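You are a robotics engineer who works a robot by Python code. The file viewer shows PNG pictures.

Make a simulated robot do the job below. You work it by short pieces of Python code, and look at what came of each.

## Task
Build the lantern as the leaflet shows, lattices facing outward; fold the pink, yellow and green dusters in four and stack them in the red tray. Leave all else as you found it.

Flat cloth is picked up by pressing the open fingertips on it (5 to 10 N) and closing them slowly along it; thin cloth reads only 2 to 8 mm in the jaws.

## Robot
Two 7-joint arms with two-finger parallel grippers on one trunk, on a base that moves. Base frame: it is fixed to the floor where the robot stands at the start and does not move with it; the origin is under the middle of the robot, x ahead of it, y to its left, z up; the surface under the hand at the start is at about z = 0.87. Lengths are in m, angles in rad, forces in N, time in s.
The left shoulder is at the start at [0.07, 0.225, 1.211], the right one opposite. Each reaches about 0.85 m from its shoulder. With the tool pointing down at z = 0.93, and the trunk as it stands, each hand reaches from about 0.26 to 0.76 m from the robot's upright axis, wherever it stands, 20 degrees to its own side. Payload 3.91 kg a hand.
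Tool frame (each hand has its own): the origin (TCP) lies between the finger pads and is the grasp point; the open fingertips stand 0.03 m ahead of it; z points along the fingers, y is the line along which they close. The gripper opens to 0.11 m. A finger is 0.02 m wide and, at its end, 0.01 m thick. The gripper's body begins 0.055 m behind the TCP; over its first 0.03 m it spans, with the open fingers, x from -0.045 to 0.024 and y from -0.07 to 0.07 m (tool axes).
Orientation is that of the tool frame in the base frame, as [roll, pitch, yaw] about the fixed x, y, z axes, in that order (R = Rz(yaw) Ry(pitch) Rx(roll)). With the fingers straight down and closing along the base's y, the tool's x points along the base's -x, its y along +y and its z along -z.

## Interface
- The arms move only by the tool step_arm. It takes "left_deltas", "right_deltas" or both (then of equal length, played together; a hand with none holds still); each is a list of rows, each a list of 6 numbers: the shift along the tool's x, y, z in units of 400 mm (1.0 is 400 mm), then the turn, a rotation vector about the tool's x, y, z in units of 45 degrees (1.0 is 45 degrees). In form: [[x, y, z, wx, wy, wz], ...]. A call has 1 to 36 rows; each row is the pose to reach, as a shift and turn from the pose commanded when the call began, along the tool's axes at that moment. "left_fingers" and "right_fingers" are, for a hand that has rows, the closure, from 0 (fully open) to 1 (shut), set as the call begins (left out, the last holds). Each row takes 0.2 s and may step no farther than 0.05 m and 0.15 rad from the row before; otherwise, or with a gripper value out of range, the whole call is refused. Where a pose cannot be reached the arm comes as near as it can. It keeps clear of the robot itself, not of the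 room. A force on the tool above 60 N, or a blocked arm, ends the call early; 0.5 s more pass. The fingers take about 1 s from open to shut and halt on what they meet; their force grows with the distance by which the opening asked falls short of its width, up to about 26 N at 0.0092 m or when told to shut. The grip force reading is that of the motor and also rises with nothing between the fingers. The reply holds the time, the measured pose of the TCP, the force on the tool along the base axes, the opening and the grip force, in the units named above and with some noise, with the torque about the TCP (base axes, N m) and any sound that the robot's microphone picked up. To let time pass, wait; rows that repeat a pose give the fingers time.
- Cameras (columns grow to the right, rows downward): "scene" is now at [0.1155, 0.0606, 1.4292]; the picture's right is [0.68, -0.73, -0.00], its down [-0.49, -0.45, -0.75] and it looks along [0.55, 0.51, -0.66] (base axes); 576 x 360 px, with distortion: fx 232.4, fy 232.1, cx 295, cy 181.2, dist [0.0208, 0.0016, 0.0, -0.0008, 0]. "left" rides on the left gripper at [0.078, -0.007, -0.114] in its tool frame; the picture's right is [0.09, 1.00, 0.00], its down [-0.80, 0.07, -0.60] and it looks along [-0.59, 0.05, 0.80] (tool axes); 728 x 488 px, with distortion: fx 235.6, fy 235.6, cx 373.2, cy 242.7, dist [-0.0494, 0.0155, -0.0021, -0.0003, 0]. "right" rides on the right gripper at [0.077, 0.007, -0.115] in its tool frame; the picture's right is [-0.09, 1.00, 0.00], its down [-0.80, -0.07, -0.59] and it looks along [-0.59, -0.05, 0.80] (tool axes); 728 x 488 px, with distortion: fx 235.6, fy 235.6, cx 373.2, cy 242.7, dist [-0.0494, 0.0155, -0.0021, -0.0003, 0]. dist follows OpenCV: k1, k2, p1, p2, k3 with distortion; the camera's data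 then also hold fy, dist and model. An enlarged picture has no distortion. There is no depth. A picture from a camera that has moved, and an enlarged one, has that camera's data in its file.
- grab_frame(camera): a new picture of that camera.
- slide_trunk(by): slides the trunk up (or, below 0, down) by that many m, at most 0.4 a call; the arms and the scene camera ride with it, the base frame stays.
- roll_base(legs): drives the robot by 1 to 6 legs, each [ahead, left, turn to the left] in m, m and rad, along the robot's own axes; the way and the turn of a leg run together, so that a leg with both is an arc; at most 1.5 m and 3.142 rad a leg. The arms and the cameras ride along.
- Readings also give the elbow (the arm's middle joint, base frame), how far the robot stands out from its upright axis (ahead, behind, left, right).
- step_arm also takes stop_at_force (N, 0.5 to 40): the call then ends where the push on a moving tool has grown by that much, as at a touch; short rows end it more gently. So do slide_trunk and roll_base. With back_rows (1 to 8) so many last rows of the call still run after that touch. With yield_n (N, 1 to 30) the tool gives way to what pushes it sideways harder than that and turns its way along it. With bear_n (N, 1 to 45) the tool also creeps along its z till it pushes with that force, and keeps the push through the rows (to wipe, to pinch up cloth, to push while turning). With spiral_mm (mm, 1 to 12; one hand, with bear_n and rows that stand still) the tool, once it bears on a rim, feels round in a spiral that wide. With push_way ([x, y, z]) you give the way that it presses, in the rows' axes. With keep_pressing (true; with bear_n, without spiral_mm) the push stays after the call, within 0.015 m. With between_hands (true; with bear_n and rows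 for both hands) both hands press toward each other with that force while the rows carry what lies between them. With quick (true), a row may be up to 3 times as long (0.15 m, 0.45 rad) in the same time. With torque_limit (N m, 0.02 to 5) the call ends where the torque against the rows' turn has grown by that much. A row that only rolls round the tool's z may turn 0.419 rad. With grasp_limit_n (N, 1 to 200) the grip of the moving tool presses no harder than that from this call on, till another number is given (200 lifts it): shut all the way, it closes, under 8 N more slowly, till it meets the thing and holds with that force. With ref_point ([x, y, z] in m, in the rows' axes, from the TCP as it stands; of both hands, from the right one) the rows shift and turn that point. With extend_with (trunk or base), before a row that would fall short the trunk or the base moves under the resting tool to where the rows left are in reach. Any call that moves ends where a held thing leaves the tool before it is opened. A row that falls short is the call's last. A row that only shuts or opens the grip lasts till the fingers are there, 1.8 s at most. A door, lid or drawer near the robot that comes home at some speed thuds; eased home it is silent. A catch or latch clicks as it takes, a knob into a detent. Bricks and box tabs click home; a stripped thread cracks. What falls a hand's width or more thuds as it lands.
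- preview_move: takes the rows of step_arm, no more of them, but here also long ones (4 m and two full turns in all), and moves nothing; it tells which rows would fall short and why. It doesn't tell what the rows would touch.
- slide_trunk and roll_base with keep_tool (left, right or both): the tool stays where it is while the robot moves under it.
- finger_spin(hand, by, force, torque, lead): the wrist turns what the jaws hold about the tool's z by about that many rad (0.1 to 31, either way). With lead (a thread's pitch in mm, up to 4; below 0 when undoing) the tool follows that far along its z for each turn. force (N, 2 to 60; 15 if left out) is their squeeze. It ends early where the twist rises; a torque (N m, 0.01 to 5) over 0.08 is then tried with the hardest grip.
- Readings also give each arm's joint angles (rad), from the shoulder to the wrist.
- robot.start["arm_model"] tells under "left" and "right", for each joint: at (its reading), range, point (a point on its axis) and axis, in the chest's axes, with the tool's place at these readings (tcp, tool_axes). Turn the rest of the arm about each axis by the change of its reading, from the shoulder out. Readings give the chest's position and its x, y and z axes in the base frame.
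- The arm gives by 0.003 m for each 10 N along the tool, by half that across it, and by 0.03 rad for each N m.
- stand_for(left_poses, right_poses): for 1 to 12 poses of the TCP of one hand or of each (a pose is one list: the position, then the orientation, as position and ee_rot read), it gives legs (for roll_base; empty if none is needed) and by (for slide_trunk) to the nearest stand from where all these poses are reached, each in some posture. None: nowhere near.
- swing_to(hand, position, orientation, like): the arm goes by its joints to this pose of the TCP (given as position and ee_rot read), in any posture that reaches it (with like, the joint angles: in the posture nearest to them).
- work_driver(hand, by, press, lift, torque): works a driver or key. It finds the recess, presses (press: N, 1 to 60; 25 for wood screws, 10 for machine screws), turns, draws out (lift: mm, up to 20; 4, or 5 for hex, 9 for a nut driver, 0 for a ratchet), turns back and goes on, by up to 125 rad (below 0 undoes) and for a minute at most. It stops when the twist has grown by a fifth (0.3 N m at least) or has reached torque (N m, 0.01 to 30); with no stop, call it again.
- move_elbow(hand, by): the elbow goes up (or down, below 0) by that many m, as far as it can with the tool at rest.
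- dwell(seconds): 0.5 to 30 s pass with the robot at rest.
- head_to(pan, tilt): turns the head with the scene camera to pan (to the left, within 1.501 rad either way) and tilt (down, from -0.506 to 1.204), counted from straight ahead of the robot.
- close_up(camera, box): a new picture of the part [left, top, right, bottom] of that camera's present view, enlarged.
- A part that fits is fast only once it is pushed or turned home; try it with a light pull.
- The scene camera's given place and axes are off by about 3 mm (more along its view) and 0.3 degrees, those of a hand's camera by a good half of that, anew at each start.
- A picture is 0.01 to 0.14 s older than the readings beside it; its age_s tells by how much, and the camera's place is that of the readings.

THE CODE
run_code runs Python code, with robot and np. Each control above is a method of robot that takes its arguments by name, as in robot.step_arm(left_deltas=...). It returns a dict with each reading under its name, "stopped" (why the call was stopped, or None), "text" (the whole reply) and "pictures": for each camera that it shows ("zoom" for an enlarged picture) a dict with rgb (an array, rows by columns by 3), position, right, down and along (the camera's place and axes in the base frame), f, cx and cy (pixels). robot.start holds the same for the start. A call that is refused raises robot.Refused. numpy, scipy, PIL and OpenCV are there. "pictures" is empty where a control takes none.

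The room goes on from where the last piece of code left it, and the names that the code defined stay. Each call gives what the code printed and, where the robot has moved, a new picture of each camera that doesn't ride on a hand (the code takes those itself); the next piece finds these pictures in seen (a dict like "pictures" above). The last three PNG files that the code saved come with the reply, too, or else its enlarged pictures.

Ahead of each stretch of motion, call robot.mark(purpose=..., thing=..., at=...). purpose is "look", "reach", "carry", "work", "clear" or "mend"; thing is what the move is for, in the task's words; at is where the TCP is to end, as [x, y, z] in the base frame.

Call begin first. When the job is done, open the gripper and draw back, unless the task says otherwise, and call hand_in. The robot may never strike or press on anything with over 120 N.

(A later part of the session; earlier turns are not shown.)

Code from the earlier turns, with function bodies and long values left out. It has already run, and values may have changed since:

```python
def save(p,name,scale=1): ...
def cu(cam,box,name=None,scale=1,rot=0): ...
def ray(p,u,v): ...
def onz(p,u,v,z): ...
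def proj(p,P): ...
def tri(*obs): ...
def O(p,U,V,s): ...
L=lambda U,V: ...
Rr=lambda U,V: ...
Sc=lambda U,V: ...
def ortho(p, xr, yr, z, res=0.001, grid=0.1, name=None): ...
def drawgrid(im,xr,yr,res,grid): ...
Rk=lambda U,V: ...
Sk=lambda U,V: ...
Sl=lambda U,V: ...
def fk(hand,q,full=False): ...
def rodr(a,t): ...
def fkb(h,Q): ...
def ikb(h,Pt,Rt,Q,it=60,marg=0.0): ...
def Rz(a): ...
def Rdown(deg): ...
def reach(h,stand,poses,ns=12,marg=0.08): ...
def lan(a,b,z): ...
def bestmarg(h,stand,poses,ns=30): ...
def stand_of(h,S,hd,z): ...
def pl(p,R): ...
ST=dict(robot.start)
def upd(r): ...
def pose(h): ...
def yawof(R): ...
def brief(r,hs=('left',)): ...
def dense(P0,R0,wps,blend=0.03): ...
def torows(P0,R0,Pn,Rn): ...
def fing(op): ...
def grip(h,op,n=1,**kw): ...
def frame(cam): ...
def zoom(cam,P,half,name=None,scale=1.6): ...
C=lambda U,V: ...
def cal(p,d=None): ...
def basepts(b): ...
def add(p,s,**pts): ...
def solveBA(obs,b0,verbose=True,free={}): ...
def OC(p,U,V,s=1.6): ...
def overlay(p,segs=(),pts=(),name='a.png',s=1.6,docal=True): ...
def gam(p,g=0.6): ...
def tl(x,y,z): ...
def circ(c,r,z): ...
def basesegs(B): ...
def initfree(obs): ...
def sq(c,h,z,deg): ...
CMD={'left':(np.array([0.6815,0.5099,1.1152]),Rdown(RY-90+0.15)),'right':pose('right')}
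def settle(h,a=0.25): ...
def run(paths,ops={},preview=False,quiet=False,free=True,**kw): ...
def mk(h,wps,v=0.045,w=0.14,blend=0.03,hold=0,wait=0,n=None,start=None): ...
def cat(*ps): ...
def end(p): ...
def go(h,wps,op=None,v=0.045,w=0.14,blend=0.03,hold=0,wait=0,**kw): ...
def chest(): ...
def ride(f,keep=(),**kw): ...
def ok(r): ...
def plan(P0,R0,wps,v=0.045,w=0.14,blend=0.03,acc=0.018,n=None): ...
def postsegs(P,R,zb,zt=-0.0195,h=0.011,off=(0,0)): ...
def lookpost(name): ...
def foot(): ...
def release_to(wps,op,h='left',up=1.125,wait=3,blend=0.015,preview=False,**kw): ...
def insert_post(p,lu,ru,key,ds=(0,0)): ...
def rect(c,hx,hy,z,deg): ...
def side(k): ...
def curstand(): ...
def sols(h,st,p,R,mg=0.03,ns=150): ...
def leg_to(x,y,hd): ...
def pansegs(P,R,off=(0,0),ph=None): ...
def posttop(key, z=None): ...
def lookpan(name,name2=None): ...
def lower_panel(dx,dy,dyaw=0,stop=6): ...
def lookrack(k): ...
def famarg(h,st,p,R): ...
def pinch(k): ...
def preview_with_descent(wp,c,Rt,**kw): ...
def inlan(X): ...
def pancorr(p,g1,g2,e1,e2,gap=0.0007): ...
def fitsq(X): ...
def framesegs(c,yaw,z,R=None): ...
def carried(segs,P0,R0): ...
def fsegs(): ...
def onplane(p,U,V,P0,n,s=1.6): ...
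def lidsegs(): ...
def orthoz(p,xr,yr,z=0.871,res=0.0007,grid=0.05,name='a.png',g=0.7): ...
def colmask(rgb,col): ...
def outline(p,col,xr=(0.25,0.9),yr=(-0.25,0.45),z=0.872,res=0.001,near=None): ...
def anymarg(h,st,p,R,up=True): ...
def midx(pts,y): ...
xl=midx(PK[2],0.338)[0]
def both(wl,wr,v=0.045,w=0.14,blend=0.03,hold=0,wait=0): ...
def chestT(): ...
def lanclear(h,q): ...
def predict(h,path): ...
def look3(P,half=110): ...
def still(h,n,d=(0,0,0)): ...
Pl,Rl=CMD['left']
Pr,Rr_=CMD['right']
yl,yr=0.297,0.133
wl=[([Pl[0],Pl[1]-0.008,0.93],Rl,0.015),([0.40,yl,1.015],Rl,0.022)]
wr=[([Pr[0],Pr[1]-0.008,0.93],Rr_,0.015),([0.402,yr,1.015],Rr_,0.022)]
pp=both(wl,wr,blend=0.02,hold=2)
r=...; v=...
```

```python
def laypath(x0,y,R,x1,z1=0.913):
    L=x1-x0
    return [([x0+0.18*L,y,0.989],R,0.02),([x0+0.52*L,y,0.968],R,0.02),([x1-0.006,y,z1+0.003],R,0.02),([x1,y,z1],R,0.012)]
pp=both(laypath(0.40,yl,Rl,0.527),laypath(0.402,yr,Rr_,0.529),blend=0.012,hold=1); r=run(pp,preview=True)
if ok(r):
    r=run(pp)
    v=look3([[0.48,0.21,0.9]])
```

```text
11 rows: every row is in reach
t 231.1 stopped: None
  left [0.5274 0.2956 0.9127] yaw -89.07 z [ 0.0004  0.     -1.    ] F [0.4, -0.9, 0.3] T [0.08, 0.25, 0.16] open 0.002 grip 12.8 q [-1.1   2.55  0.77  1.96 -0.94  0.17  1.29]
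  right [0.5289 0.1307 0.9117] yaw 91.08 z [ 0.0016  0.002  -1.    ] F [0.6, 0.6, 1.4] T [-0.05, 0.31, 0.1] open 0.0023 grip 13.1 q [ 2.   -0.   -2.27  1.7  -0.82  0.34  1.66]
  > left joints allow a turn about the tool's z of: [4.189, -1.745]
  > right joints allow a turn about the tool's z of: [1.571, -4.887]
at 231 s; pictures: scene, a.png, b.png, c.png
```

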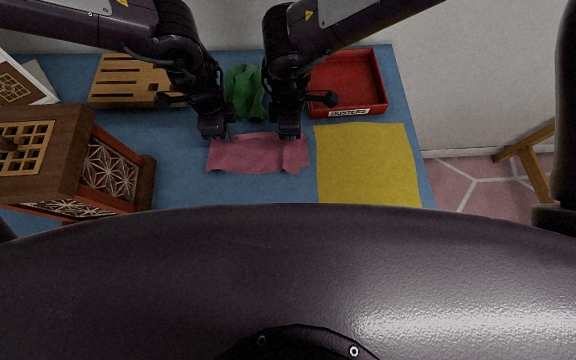

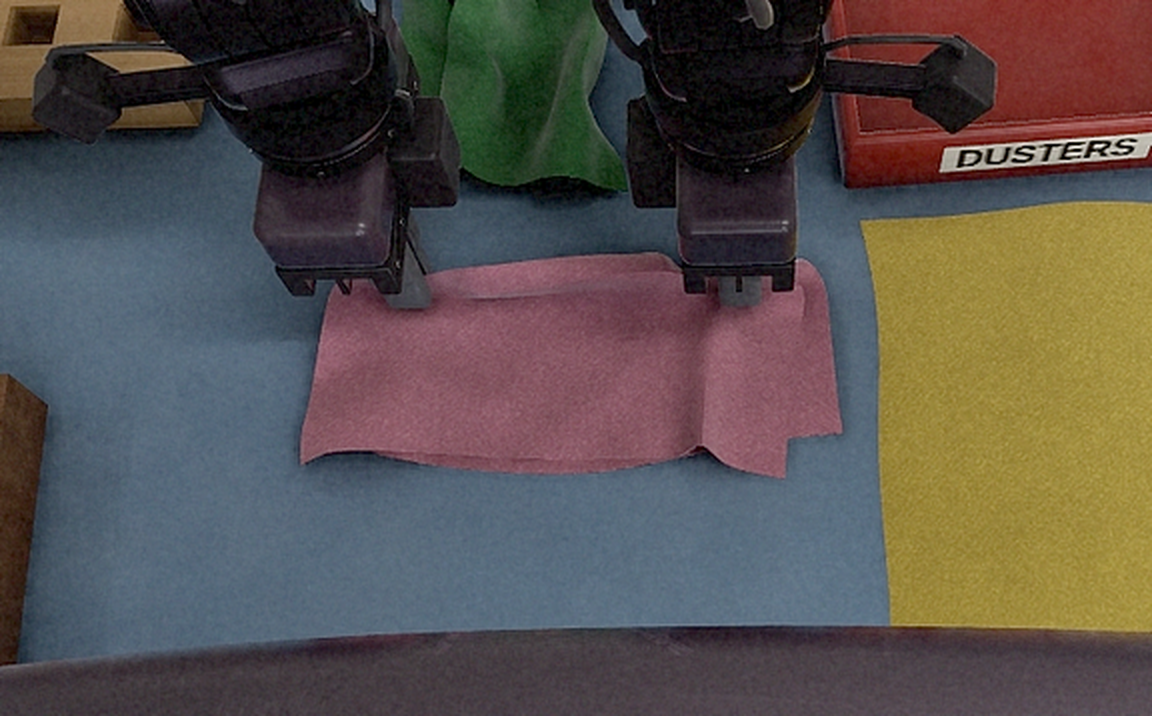

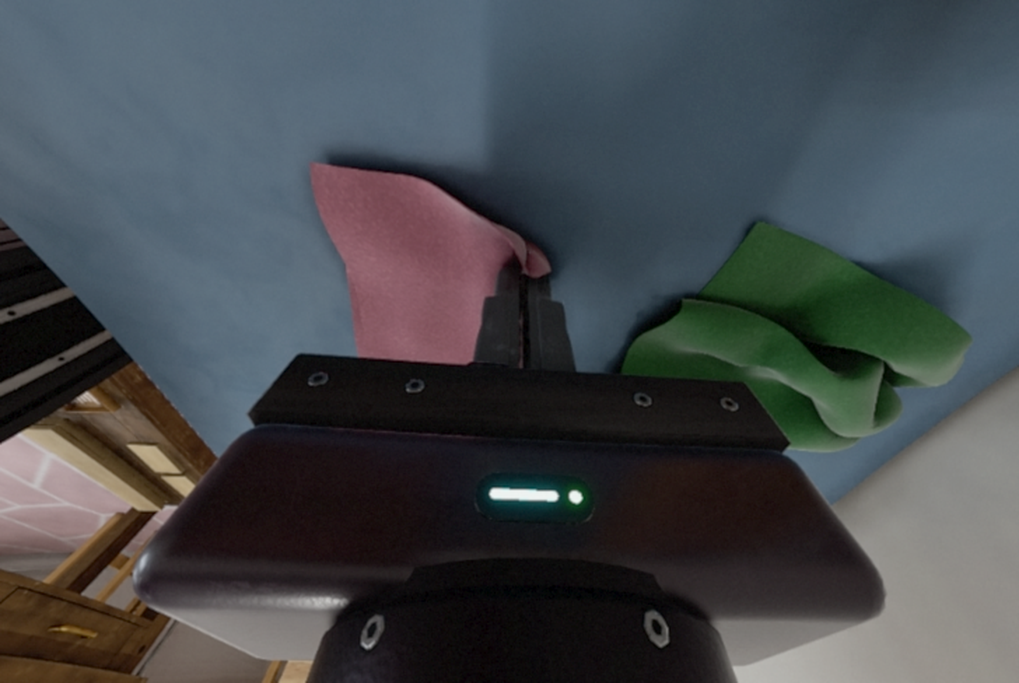

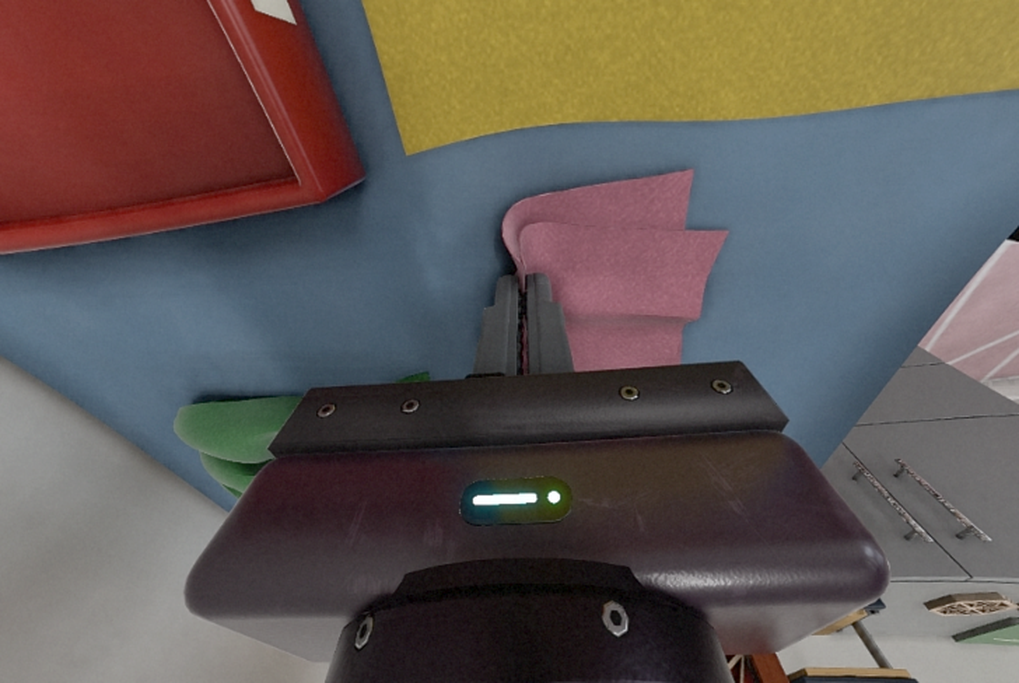

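```python
robot.mark(purpose='clear',thing='pink duster',at=[0.53,0.17,0.99])
def letgo(h,fwd,then,n0=4):
    P,R=CMD[h]; f=np.array(fwd,float)
    a=(np.array([P+f*t for t in (0.1,0.4,0.75,1.0)]),np.array([R]*4))
    return cat(a,mk(h,[(P+f+[0,0,0.045],R,0.02)]+then,blend=0.015,start=end(a)))
pp={'left':letgo('left',(0.015,0,0.002),[([0.52,0.345,1.03],Rl)]),'right':letgo('right',(0.015,0,0.002),[([0.52,0.13,1.0],Rdown(70))])}
r=run(pp,preview=True); predict('left',pp['left'])
if ok(r):
    r=run(pp,{'left':0.036,'right':0.036},grasp_limit_n=200)
    v=look3([[0.48,0.21,0.9]],80)
```

```text
11 rows: every row is in reach
left predicted q [-0.81  2.33  0.82  2.05 -1.21  0.37  1.14] lantern clearance [0.139 0.127 0.131 0.096 0.094 0.066 0.102]
t 233.8 stopped: None
  left [0.5211 0.3443 1.0291] yaw -89.07 z [-0.0016 -0.002  -1.    ] F [0.6, -0.3, 1.7] T [0.06, 0.13, 0.16] open 0.036 grip 0.1 q [-0.8   2.34  0.82  2.06 -1.2   0.38  1.16]
  right [0.5197 0.1285 0.9983] yaw 69.88 z [ 0.0034 -0.0012 -1.    ] F [0.2, 0.3, 0.6] T [-0.06, 0.12, -0.04] open 0.0362 grip 0.0 q [ 2.1   0.13 -2.06  1.78 -1.06  0.42  1.98]
  > left joints allow a turn about the tool's z of: [4.189, -1.92]
  > right joints allow a turn about the tool's z of: [1.047, -5.236]
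at 234 s; pictures: scene, a.png, b.png, c.png
```

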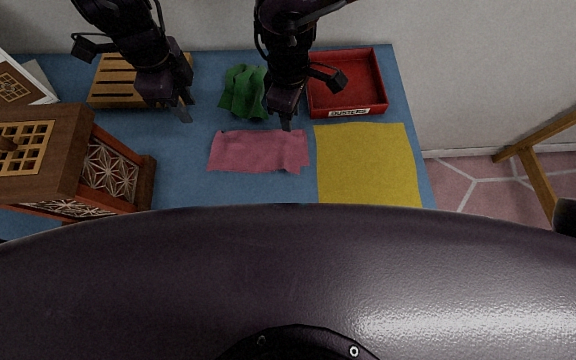

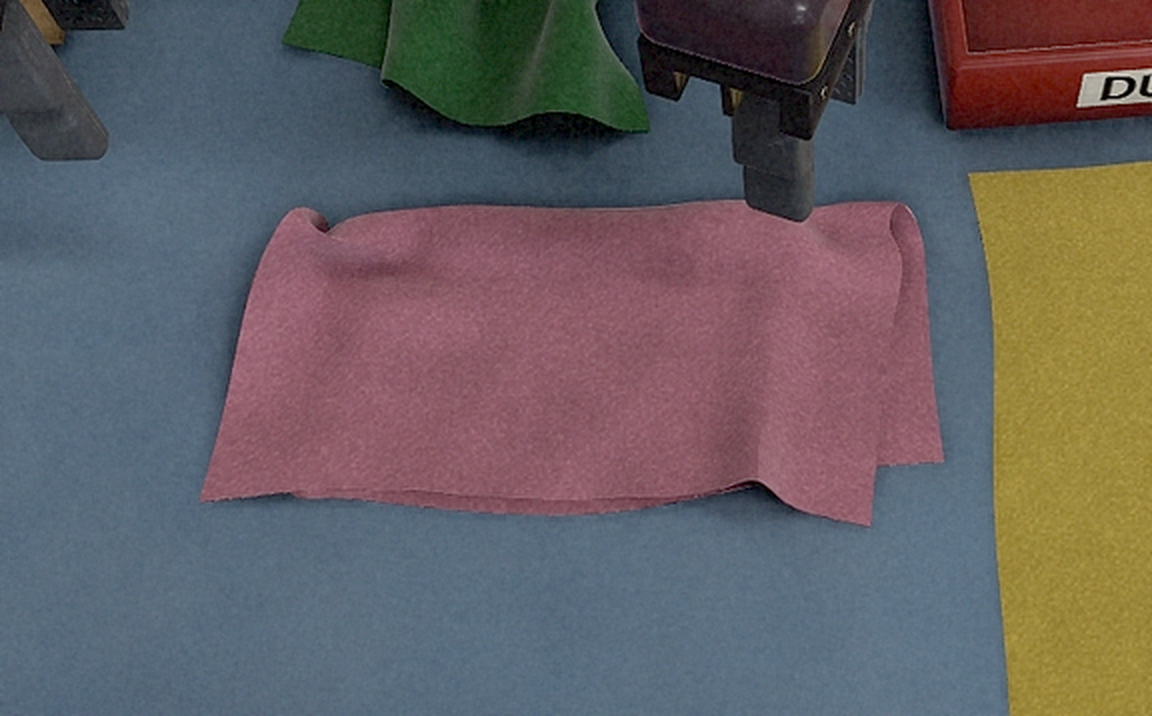

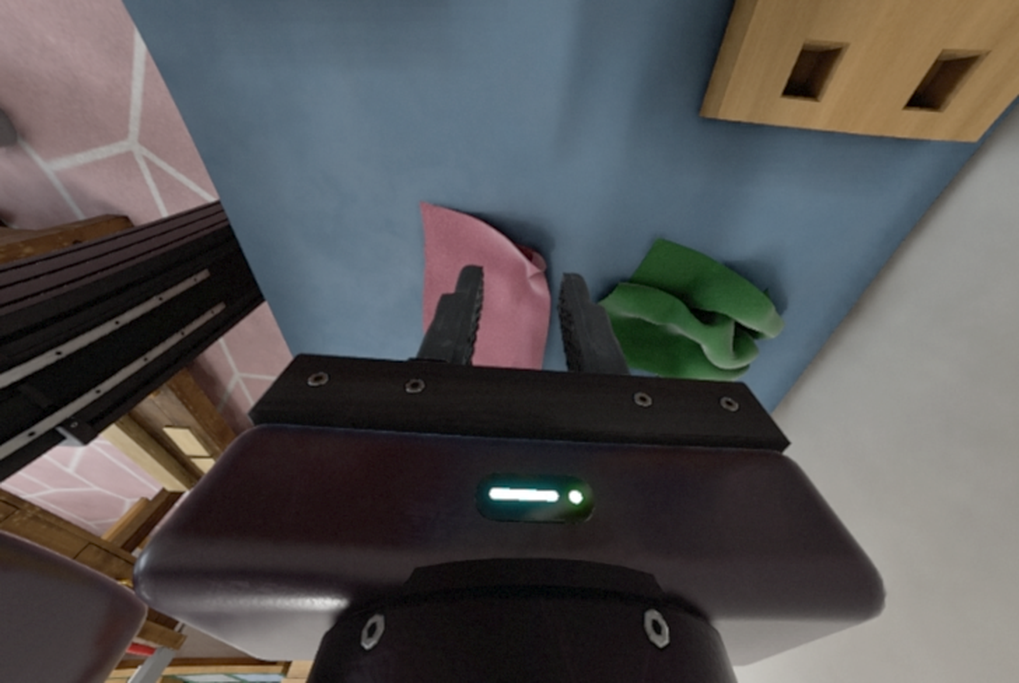

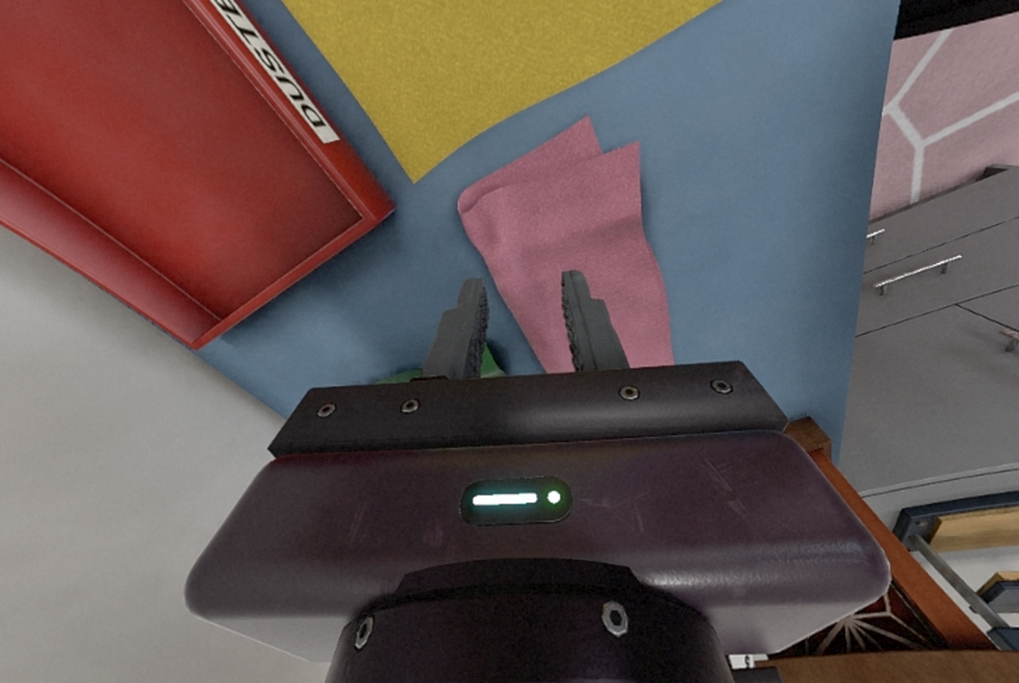

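```python
print(ST['left_position'],ST['right_position'],ST['clock'])
S14={}
S14['s']=zoom('scene',[[0.49,0.21,0.88]],70)
orthoz(S14['s'],(0.38,0.62),(0.04,0.38),z=0.875,res=0.00032,grid=0.02,name='a.png')
S14['l']=zoom('left',[[0.49,0.32,0.88]],60); overlay(gam(S14['l']),name='b.png')
S14['r']=zoom('right',[[0.49,0.11,0.88]],80); overlay(gam(S14['r']),name='c.png');
```

```text
[0.5211, 0.3443, 1.0291] [0.5197, 0.1285, 0.9983] 233.8
at 234 s; pictures: a.png, b.png, c.png
```

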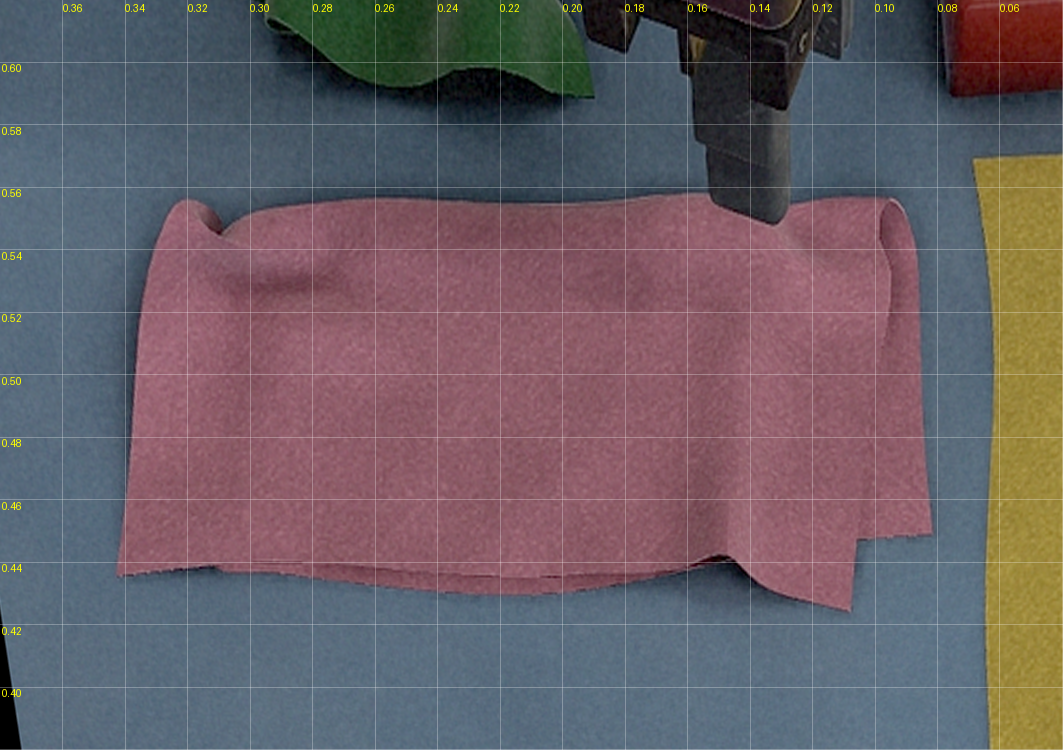

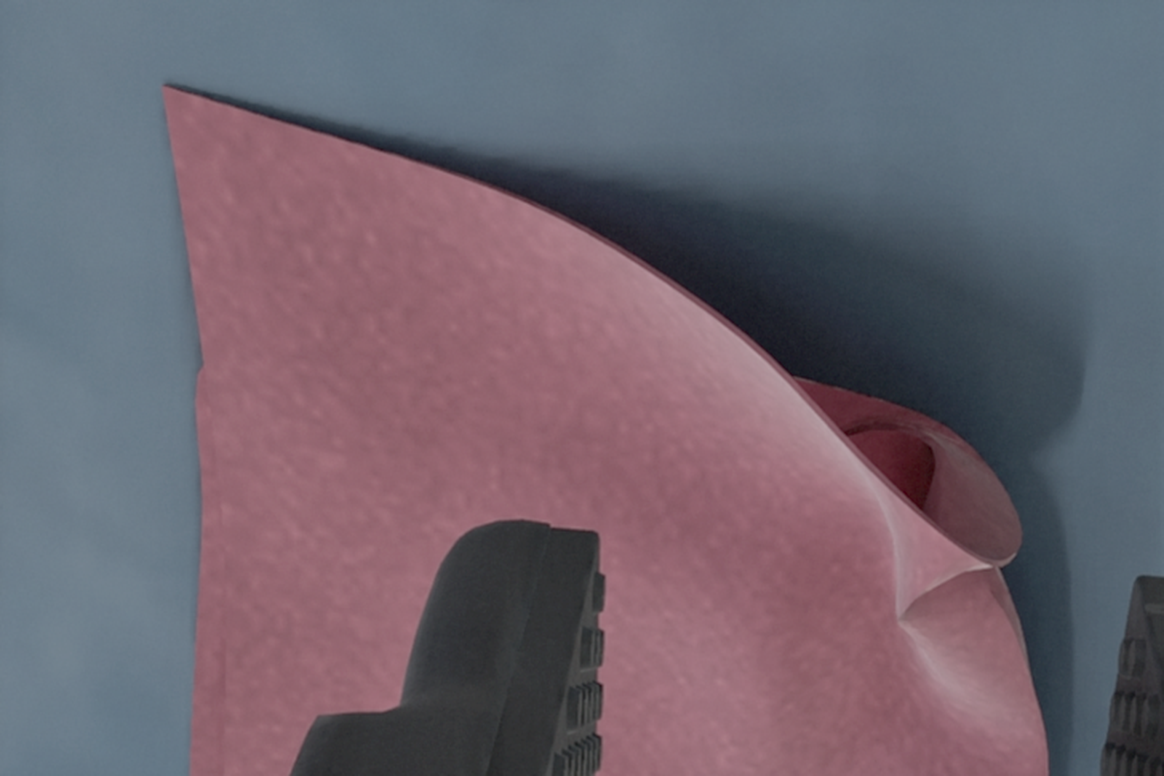

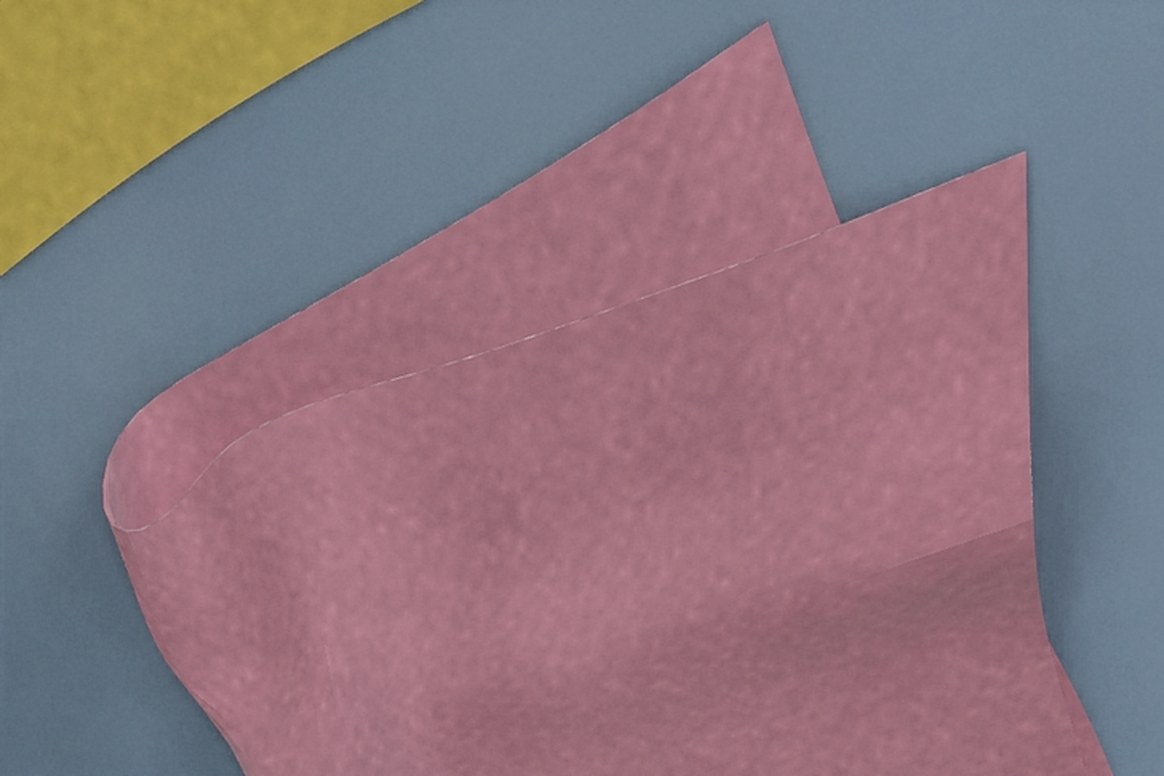

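```python
robot.mark(purpose='mend',thing='pink duster',at=[0.438,0.094,0.901])
R90=Rdown(90)
r=go('right',[([0.434,0.120,0.935],R90),([0.434,0.120,0.904],R90,0.015)],op=0.0,blend=0.012)
P0,R0=CMD['right']
path=cat(still('right',3,(0,0,-0.003)),mk('right',[([0.438,0.094,0.901],R90)],v=0.006,start=(P0+[0,0,-0.003],R0)))
r=run({'right':path},bear_n=4)
P0,R0=CMD['right']
r=go('right',[(P0+[0,0,0.03],R0,0.02),([0.46,0.11,0.975],Rdown(115))],blend=0.012,op=None)
S14['s2']=zoom('scene',[[0.49,0.21,0.88]],70)
orthoz(S14['s2'],(0.38,0.62),(0.04,0.38),z=0.875,res=0.00032,grid=0.02,name='a.png')
S14['r2']=frame('right'); save(gam(S14['r2'],0.7),'b.png',1.4)
```

```text
t 235.6 stopped: None
  right [0.4339 0.119  0.903 ] yaw 90.22 z [ 0.0036 -0.002  -1.    ] F [-0.8, 1.2, 0.0] T [-0.33, -0.11, 0.1] open 0.0 grip 18.1 q [ 1.95  0.08 -2.16  2.01 -0.92  0.12  1.84]
  > right joints allow a turn about the tool's z of: [1.222, -2.967]
t 237.6 stopped: None
  right [0.4381 0.0936 0.9013] yaw 90.10 z [ 0.0036  0.002  -1.    ] F [-0.3, 0.5, 5.0] T [0.03, 0.08, 0.11] open 0.0 grip 18.8 q [ 1.96  0.16 -2.19  2.05 -0.91  0.1   1.8 ]
  > right joints allow a turn about the tool's z of: [1.396, -5.061]
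t 239.5 stopped: None
  right [0.4599 0.1095 0.9735] yaw 114.80 z [-0.0002 -0.0034 -1.    ] F [0.4, -1.4, 0.1] T [-0.03, 0.01, -0.08] open 0.0 grip 18.5 q [ 2.15  0.16 -2.12  2.03 -0.93  0.33  1.38]
  > right joints allow a turn about the tool's z of: [1.745, -3.84]
at 239 s; pictures: scene, a.png, b.png
```

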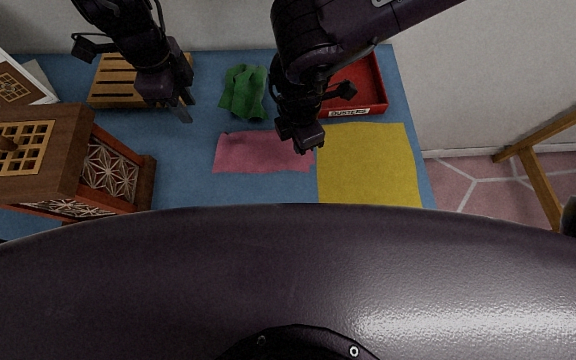

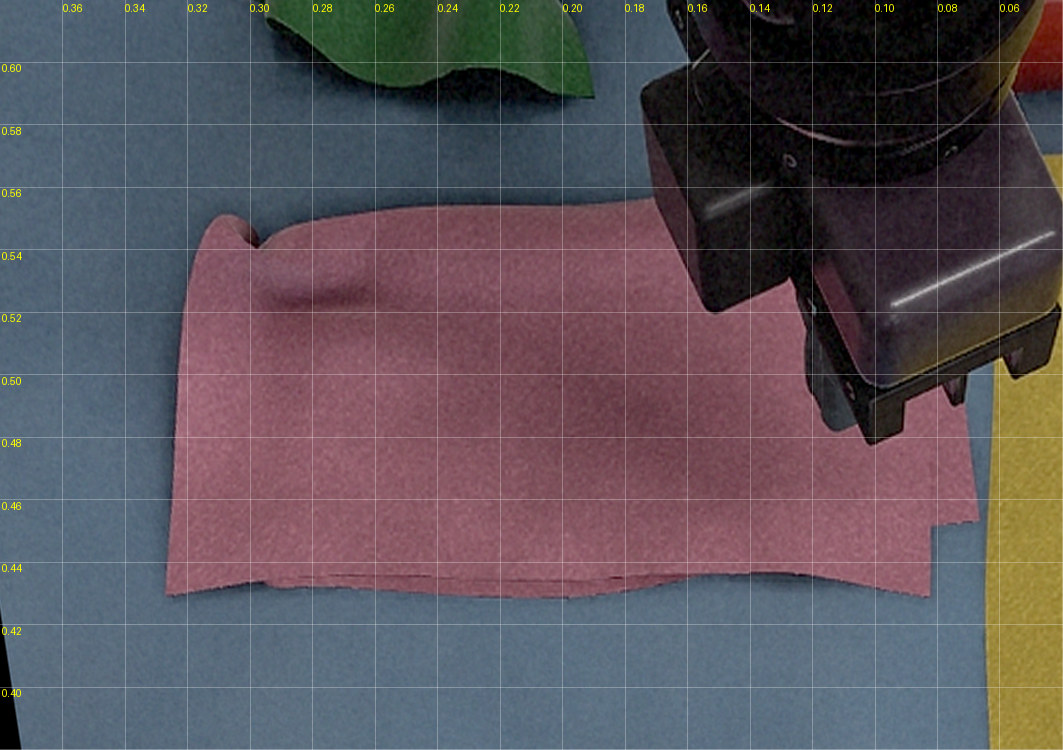

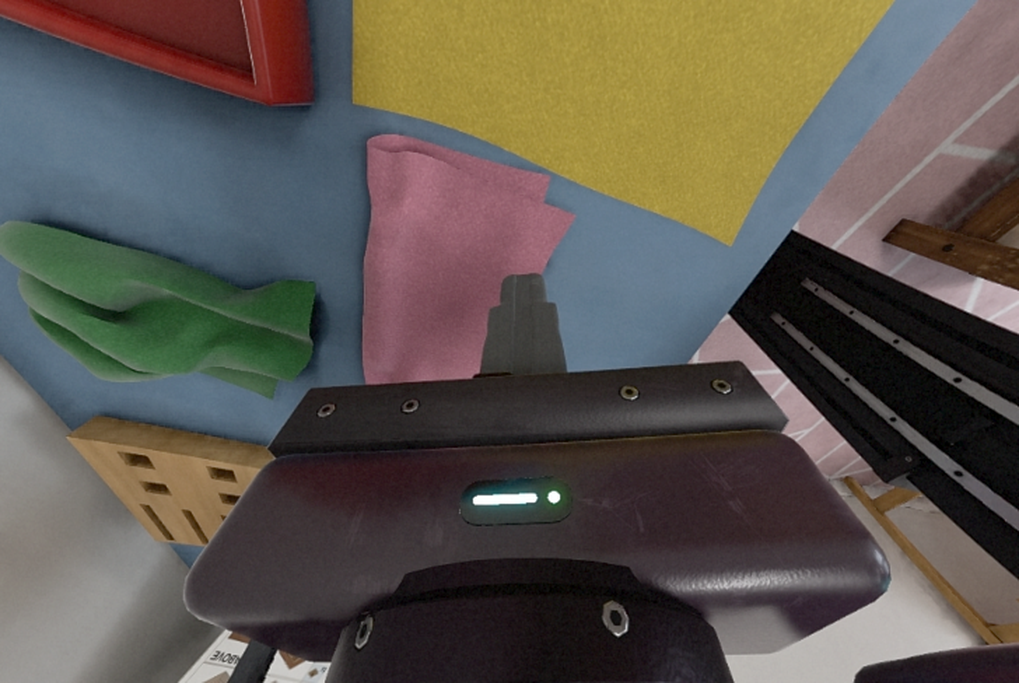

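```python
R180=Rdown(180)
robot.mark(purpose='reach',thing='pink duster',at=[0.492,0.194,0.902])
wp=[([0.485,0.18,0.955],Rdown(170)),([0.492,0.194,0.94],R180),([0.492,0.194,0.912],R180,0.02)]
TR=np.array([0.704,-0.020]); TY=4.2
r=go('right',wp+[([0.492,0.194,0.902],R180),([0.50,0.185,1.03],R180),([0.60,0.08,1.08],R180),([0.704,0.02,1.07],Rdown(184)),([0.704,-0.06,0.92],Rdown(184))],blend=0.012,preview=True)
```

```text
25 rows: every row is in reach
at 239 s; pictures: scene
```

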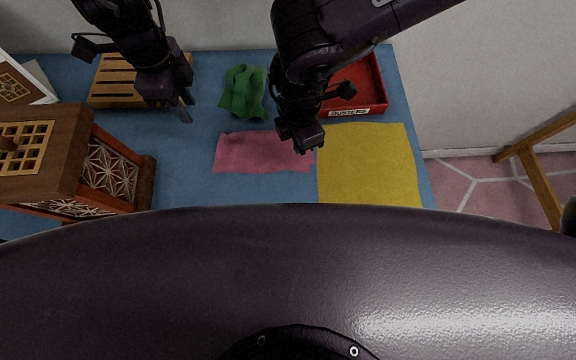

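```python
r=go('right',wp,op=0.06,blend=0.012,grasp_limit_n=200)
robot.mark(purpose='work',thing='pink duster',at=[0.492,0.194,0.902])
r=run({'right':still('right',6,(0,0,-0.007))},bear_n=7,keep_pressing=True)
r=run({'right':still('right',4)},{'right':0.0},bear_n=7,grasp_limit_n=7.5)
v=look3([[0.49,0.2,0.9]],80)
```

```text
t 242.4 stopped: None
  right [0.492  0.1931 0.9106] yaw 179.89 z [ 0.      0.0016 -1.    ] F [-1.7, -1.0, -0.2] T [0.08, -0.26, 0.09] open 0.0597 grip 0.0 q [ 1.98 -0.16 -2.19  1.66 -0.86  0.34  0.24]
  > right joints allow a turn about the tool's z of: [2.967, -1.222]
t 243.7 stopped: None
  right [0.4924 0.1936 0.9016] yaw 179.77 z [-0.     -0.0004 -1.    ] F [-2.3, -2.8, 7.5] T [0.13, 0.02, 0.13] open 0.0597 grip 0.1 q [ 1.96 -0.17 -2.2   1.64 -0.85  0.33  0.23]
  > right joints allow a turn about the tool's z of: [2.967, -1.222]
t 248.5 stopped: None
  right [0.4924 0.1937 0.9016] yaw -179.77 z [ 0.002  -0.0016 -1.    ] F [-0.6, -1.8, 6.8] T [0.01, 0.16, 0.07] open 0.0133 grip 6.9 q [ 1.96 -0.17 -2.2   1.64 -0.85  0.33  0.23]
  > right joints allow a turn about the tool's z of: [2.967, -1.222]
at 249 s; pictures: scene, a.png, b.png, c.png
```

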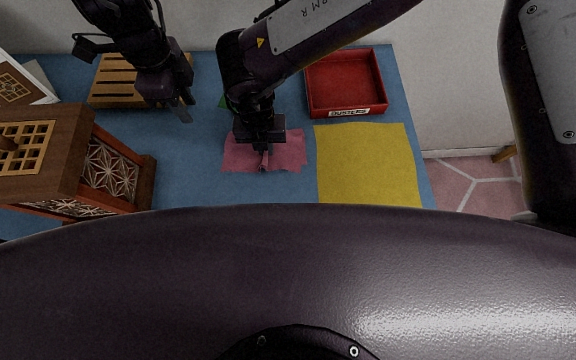

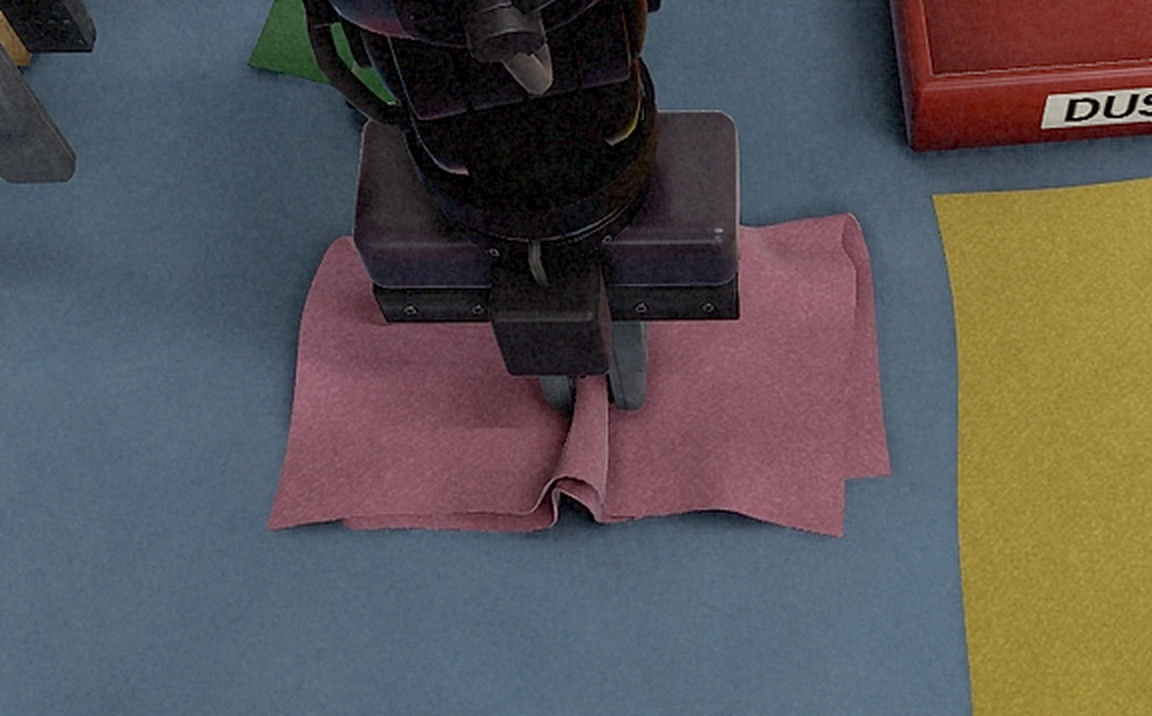

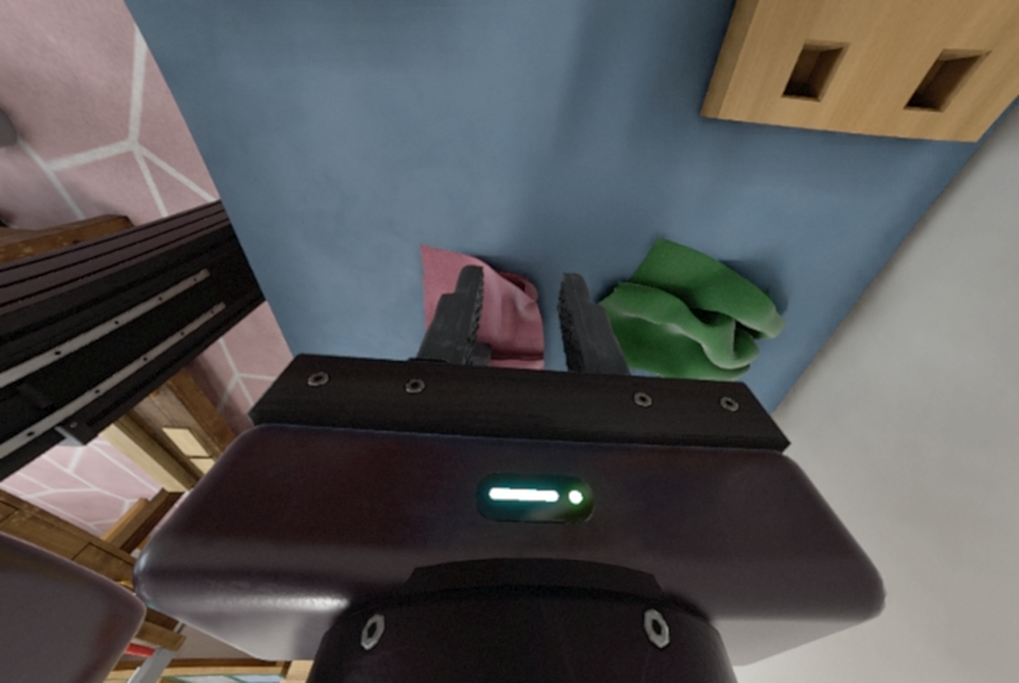

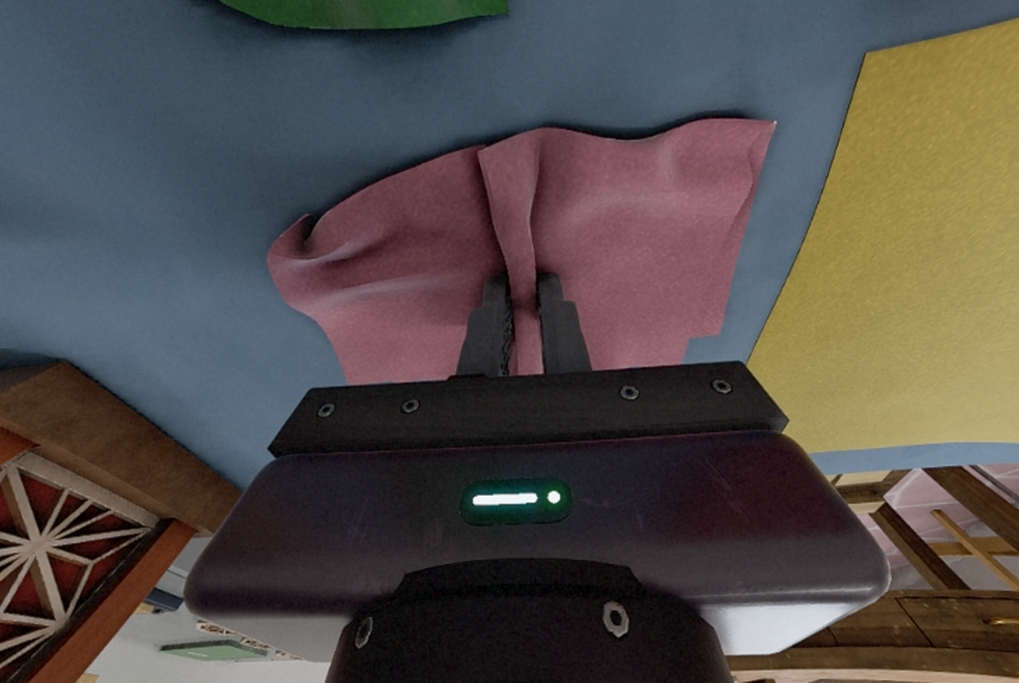

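```python
import inspect
robot.mark(purpose='reach',thing='pink duster',at=[0.492,0.194,0.901])
r=run({'right':still('right',4)},{'right':0.0},bear_n=7,grasp_limit_n=14)
a,b,c=look3(np.array([[0.42,0.05,0.87],[0.56,0.34,0.87]]))
```

```text
t 249.5 stopped: None
  right [0.4922 0.194  0.9016] yaw -180.00 z [ 0.004  -0.0036 -1.    ] F [1.0, -1.7, 7.0] T [0.03, 0.19, 0.07] open 0.0128 grip 12.6 q [ 1.96 -0.17 -2.2   1.64 -0.86  0.33  0.23]
  > right joints allow a turn about the tool's z of: [2.967, -1.222]
at 250 s; pictures: scene, a.png, b.png, c.png
```

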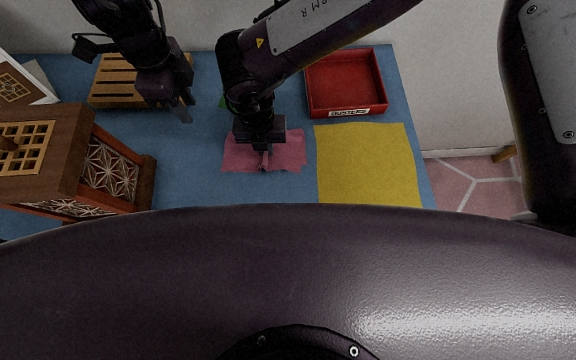

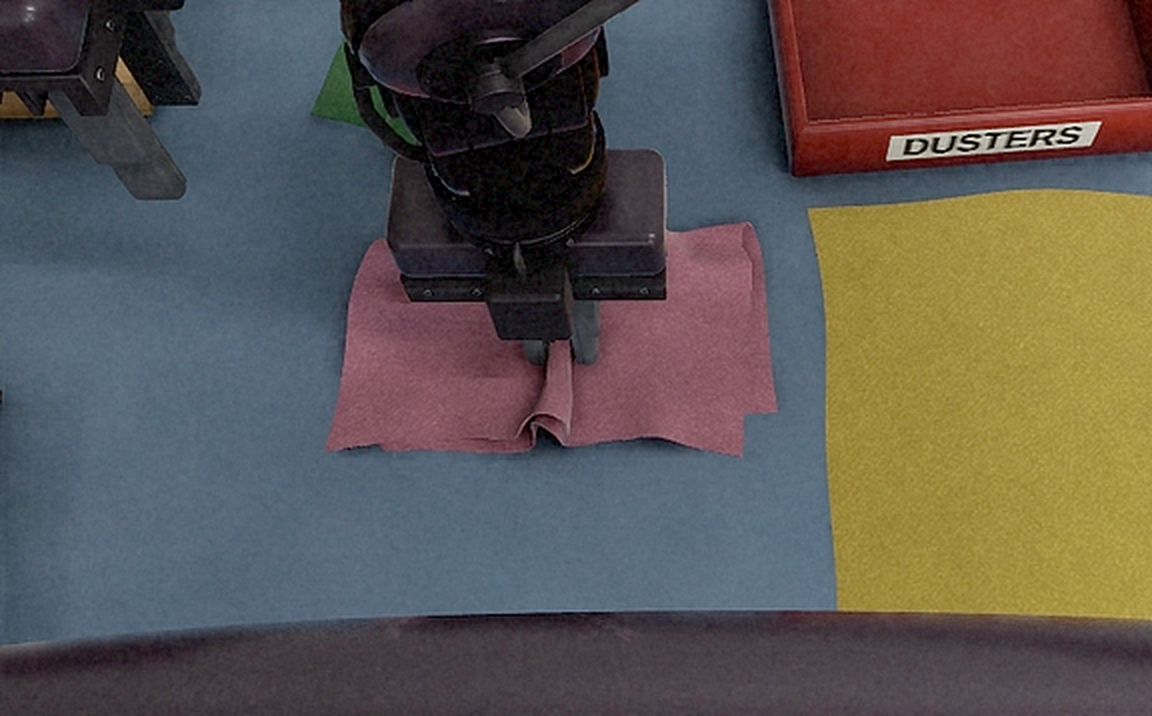

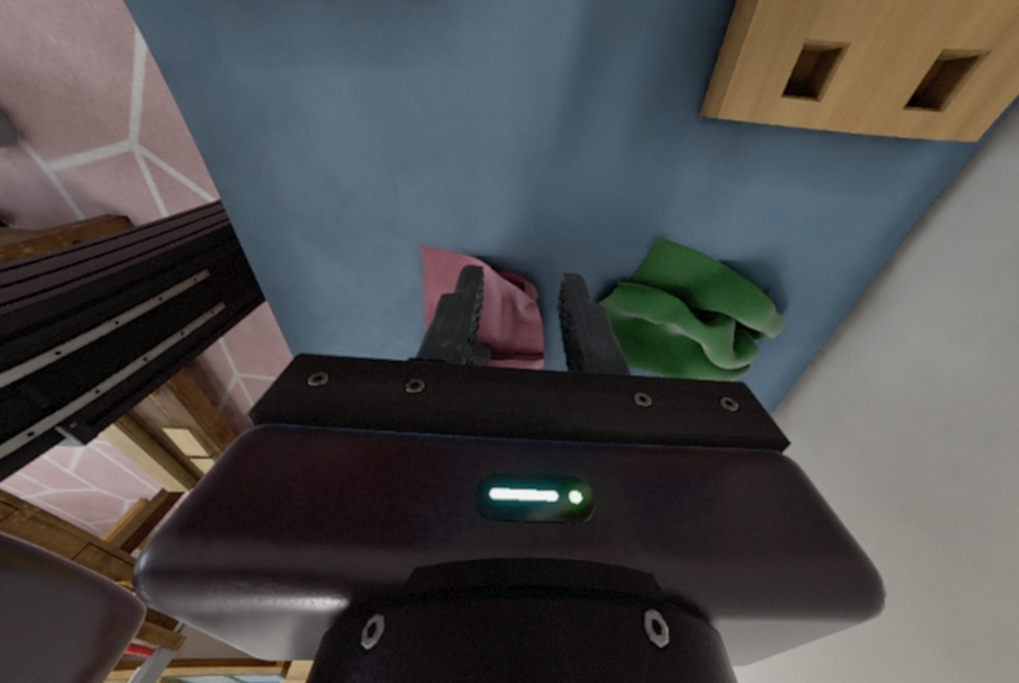

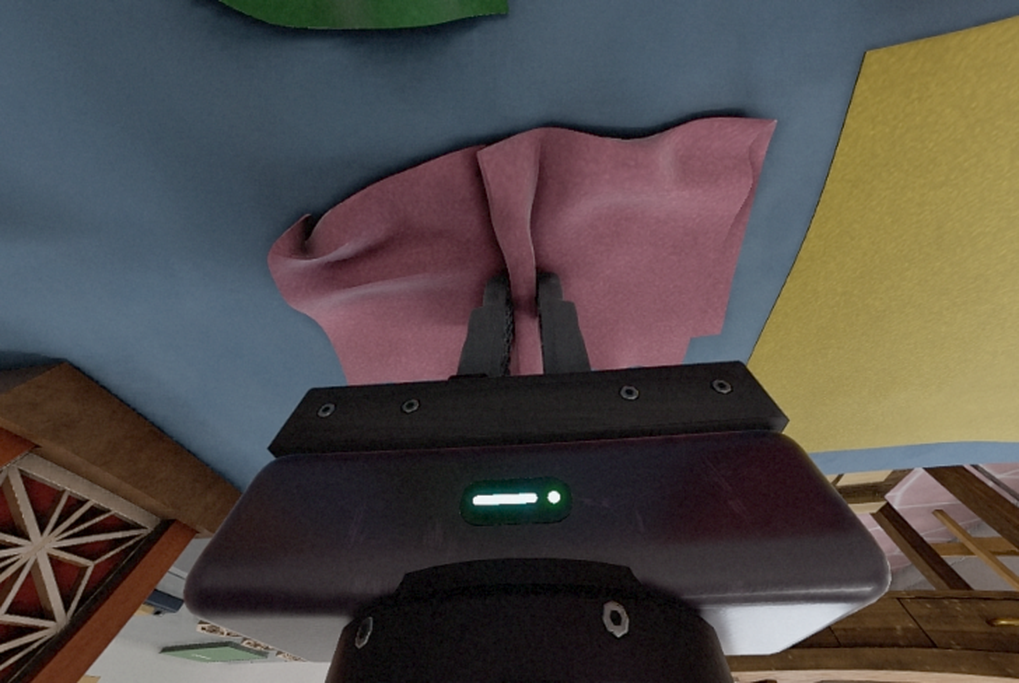

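```python
ty=np.radians(TY); ex=np.array([np.cos(ty),np.sin(ty),0]); ey=np.array([-np.sin(ty),np.cos(ty),0]); T0=np.array([TR[0],TR[1],0.])
def trp(a,b,z): return T0+a*ex+b*ey+[0,0,z]
RT=Rdown(180+TY)
wps=[([0.4925,0.194,0.96],Rdown(180),0.02),([0.50,0.188,1.04],Rdown(180),0.025),([0.60,0.10,1.085],Rdown(182),0.035),(trp(0,0.052,1.075),RT,0.03)]
r=go('right',wps,preview=True)
if ok(r):
    robot.mark(purpose='carry',thing='pink duster',at=list(trp(0,0.052,1.075)))
    r=go('right',wps,grasp_limit_n=14)
    a,b,c=look3(np.array([[0.6,-0.12,0.87],[0.8,0.1,1.08]]))
```

```text
16 rows: every row is in reach
t 253.3 stopped: None
  right [0.7001 0.0314 1.0735] yaw -175.70 z [ 0.005   0.0008 -1.    ] F [0.6, 0.0, -0.3] T [-0.07, 0.16, 0.0] open 0.0125 grip 12.3 q [ 2.11  0.04 -2.33  1.07 -1.17  0.8  -0.67]
  > right joints allow a turn about the tool's z of: [3.84, -2.443]
at 255 s; pictures: scene, a.png, b.png, c.png
```

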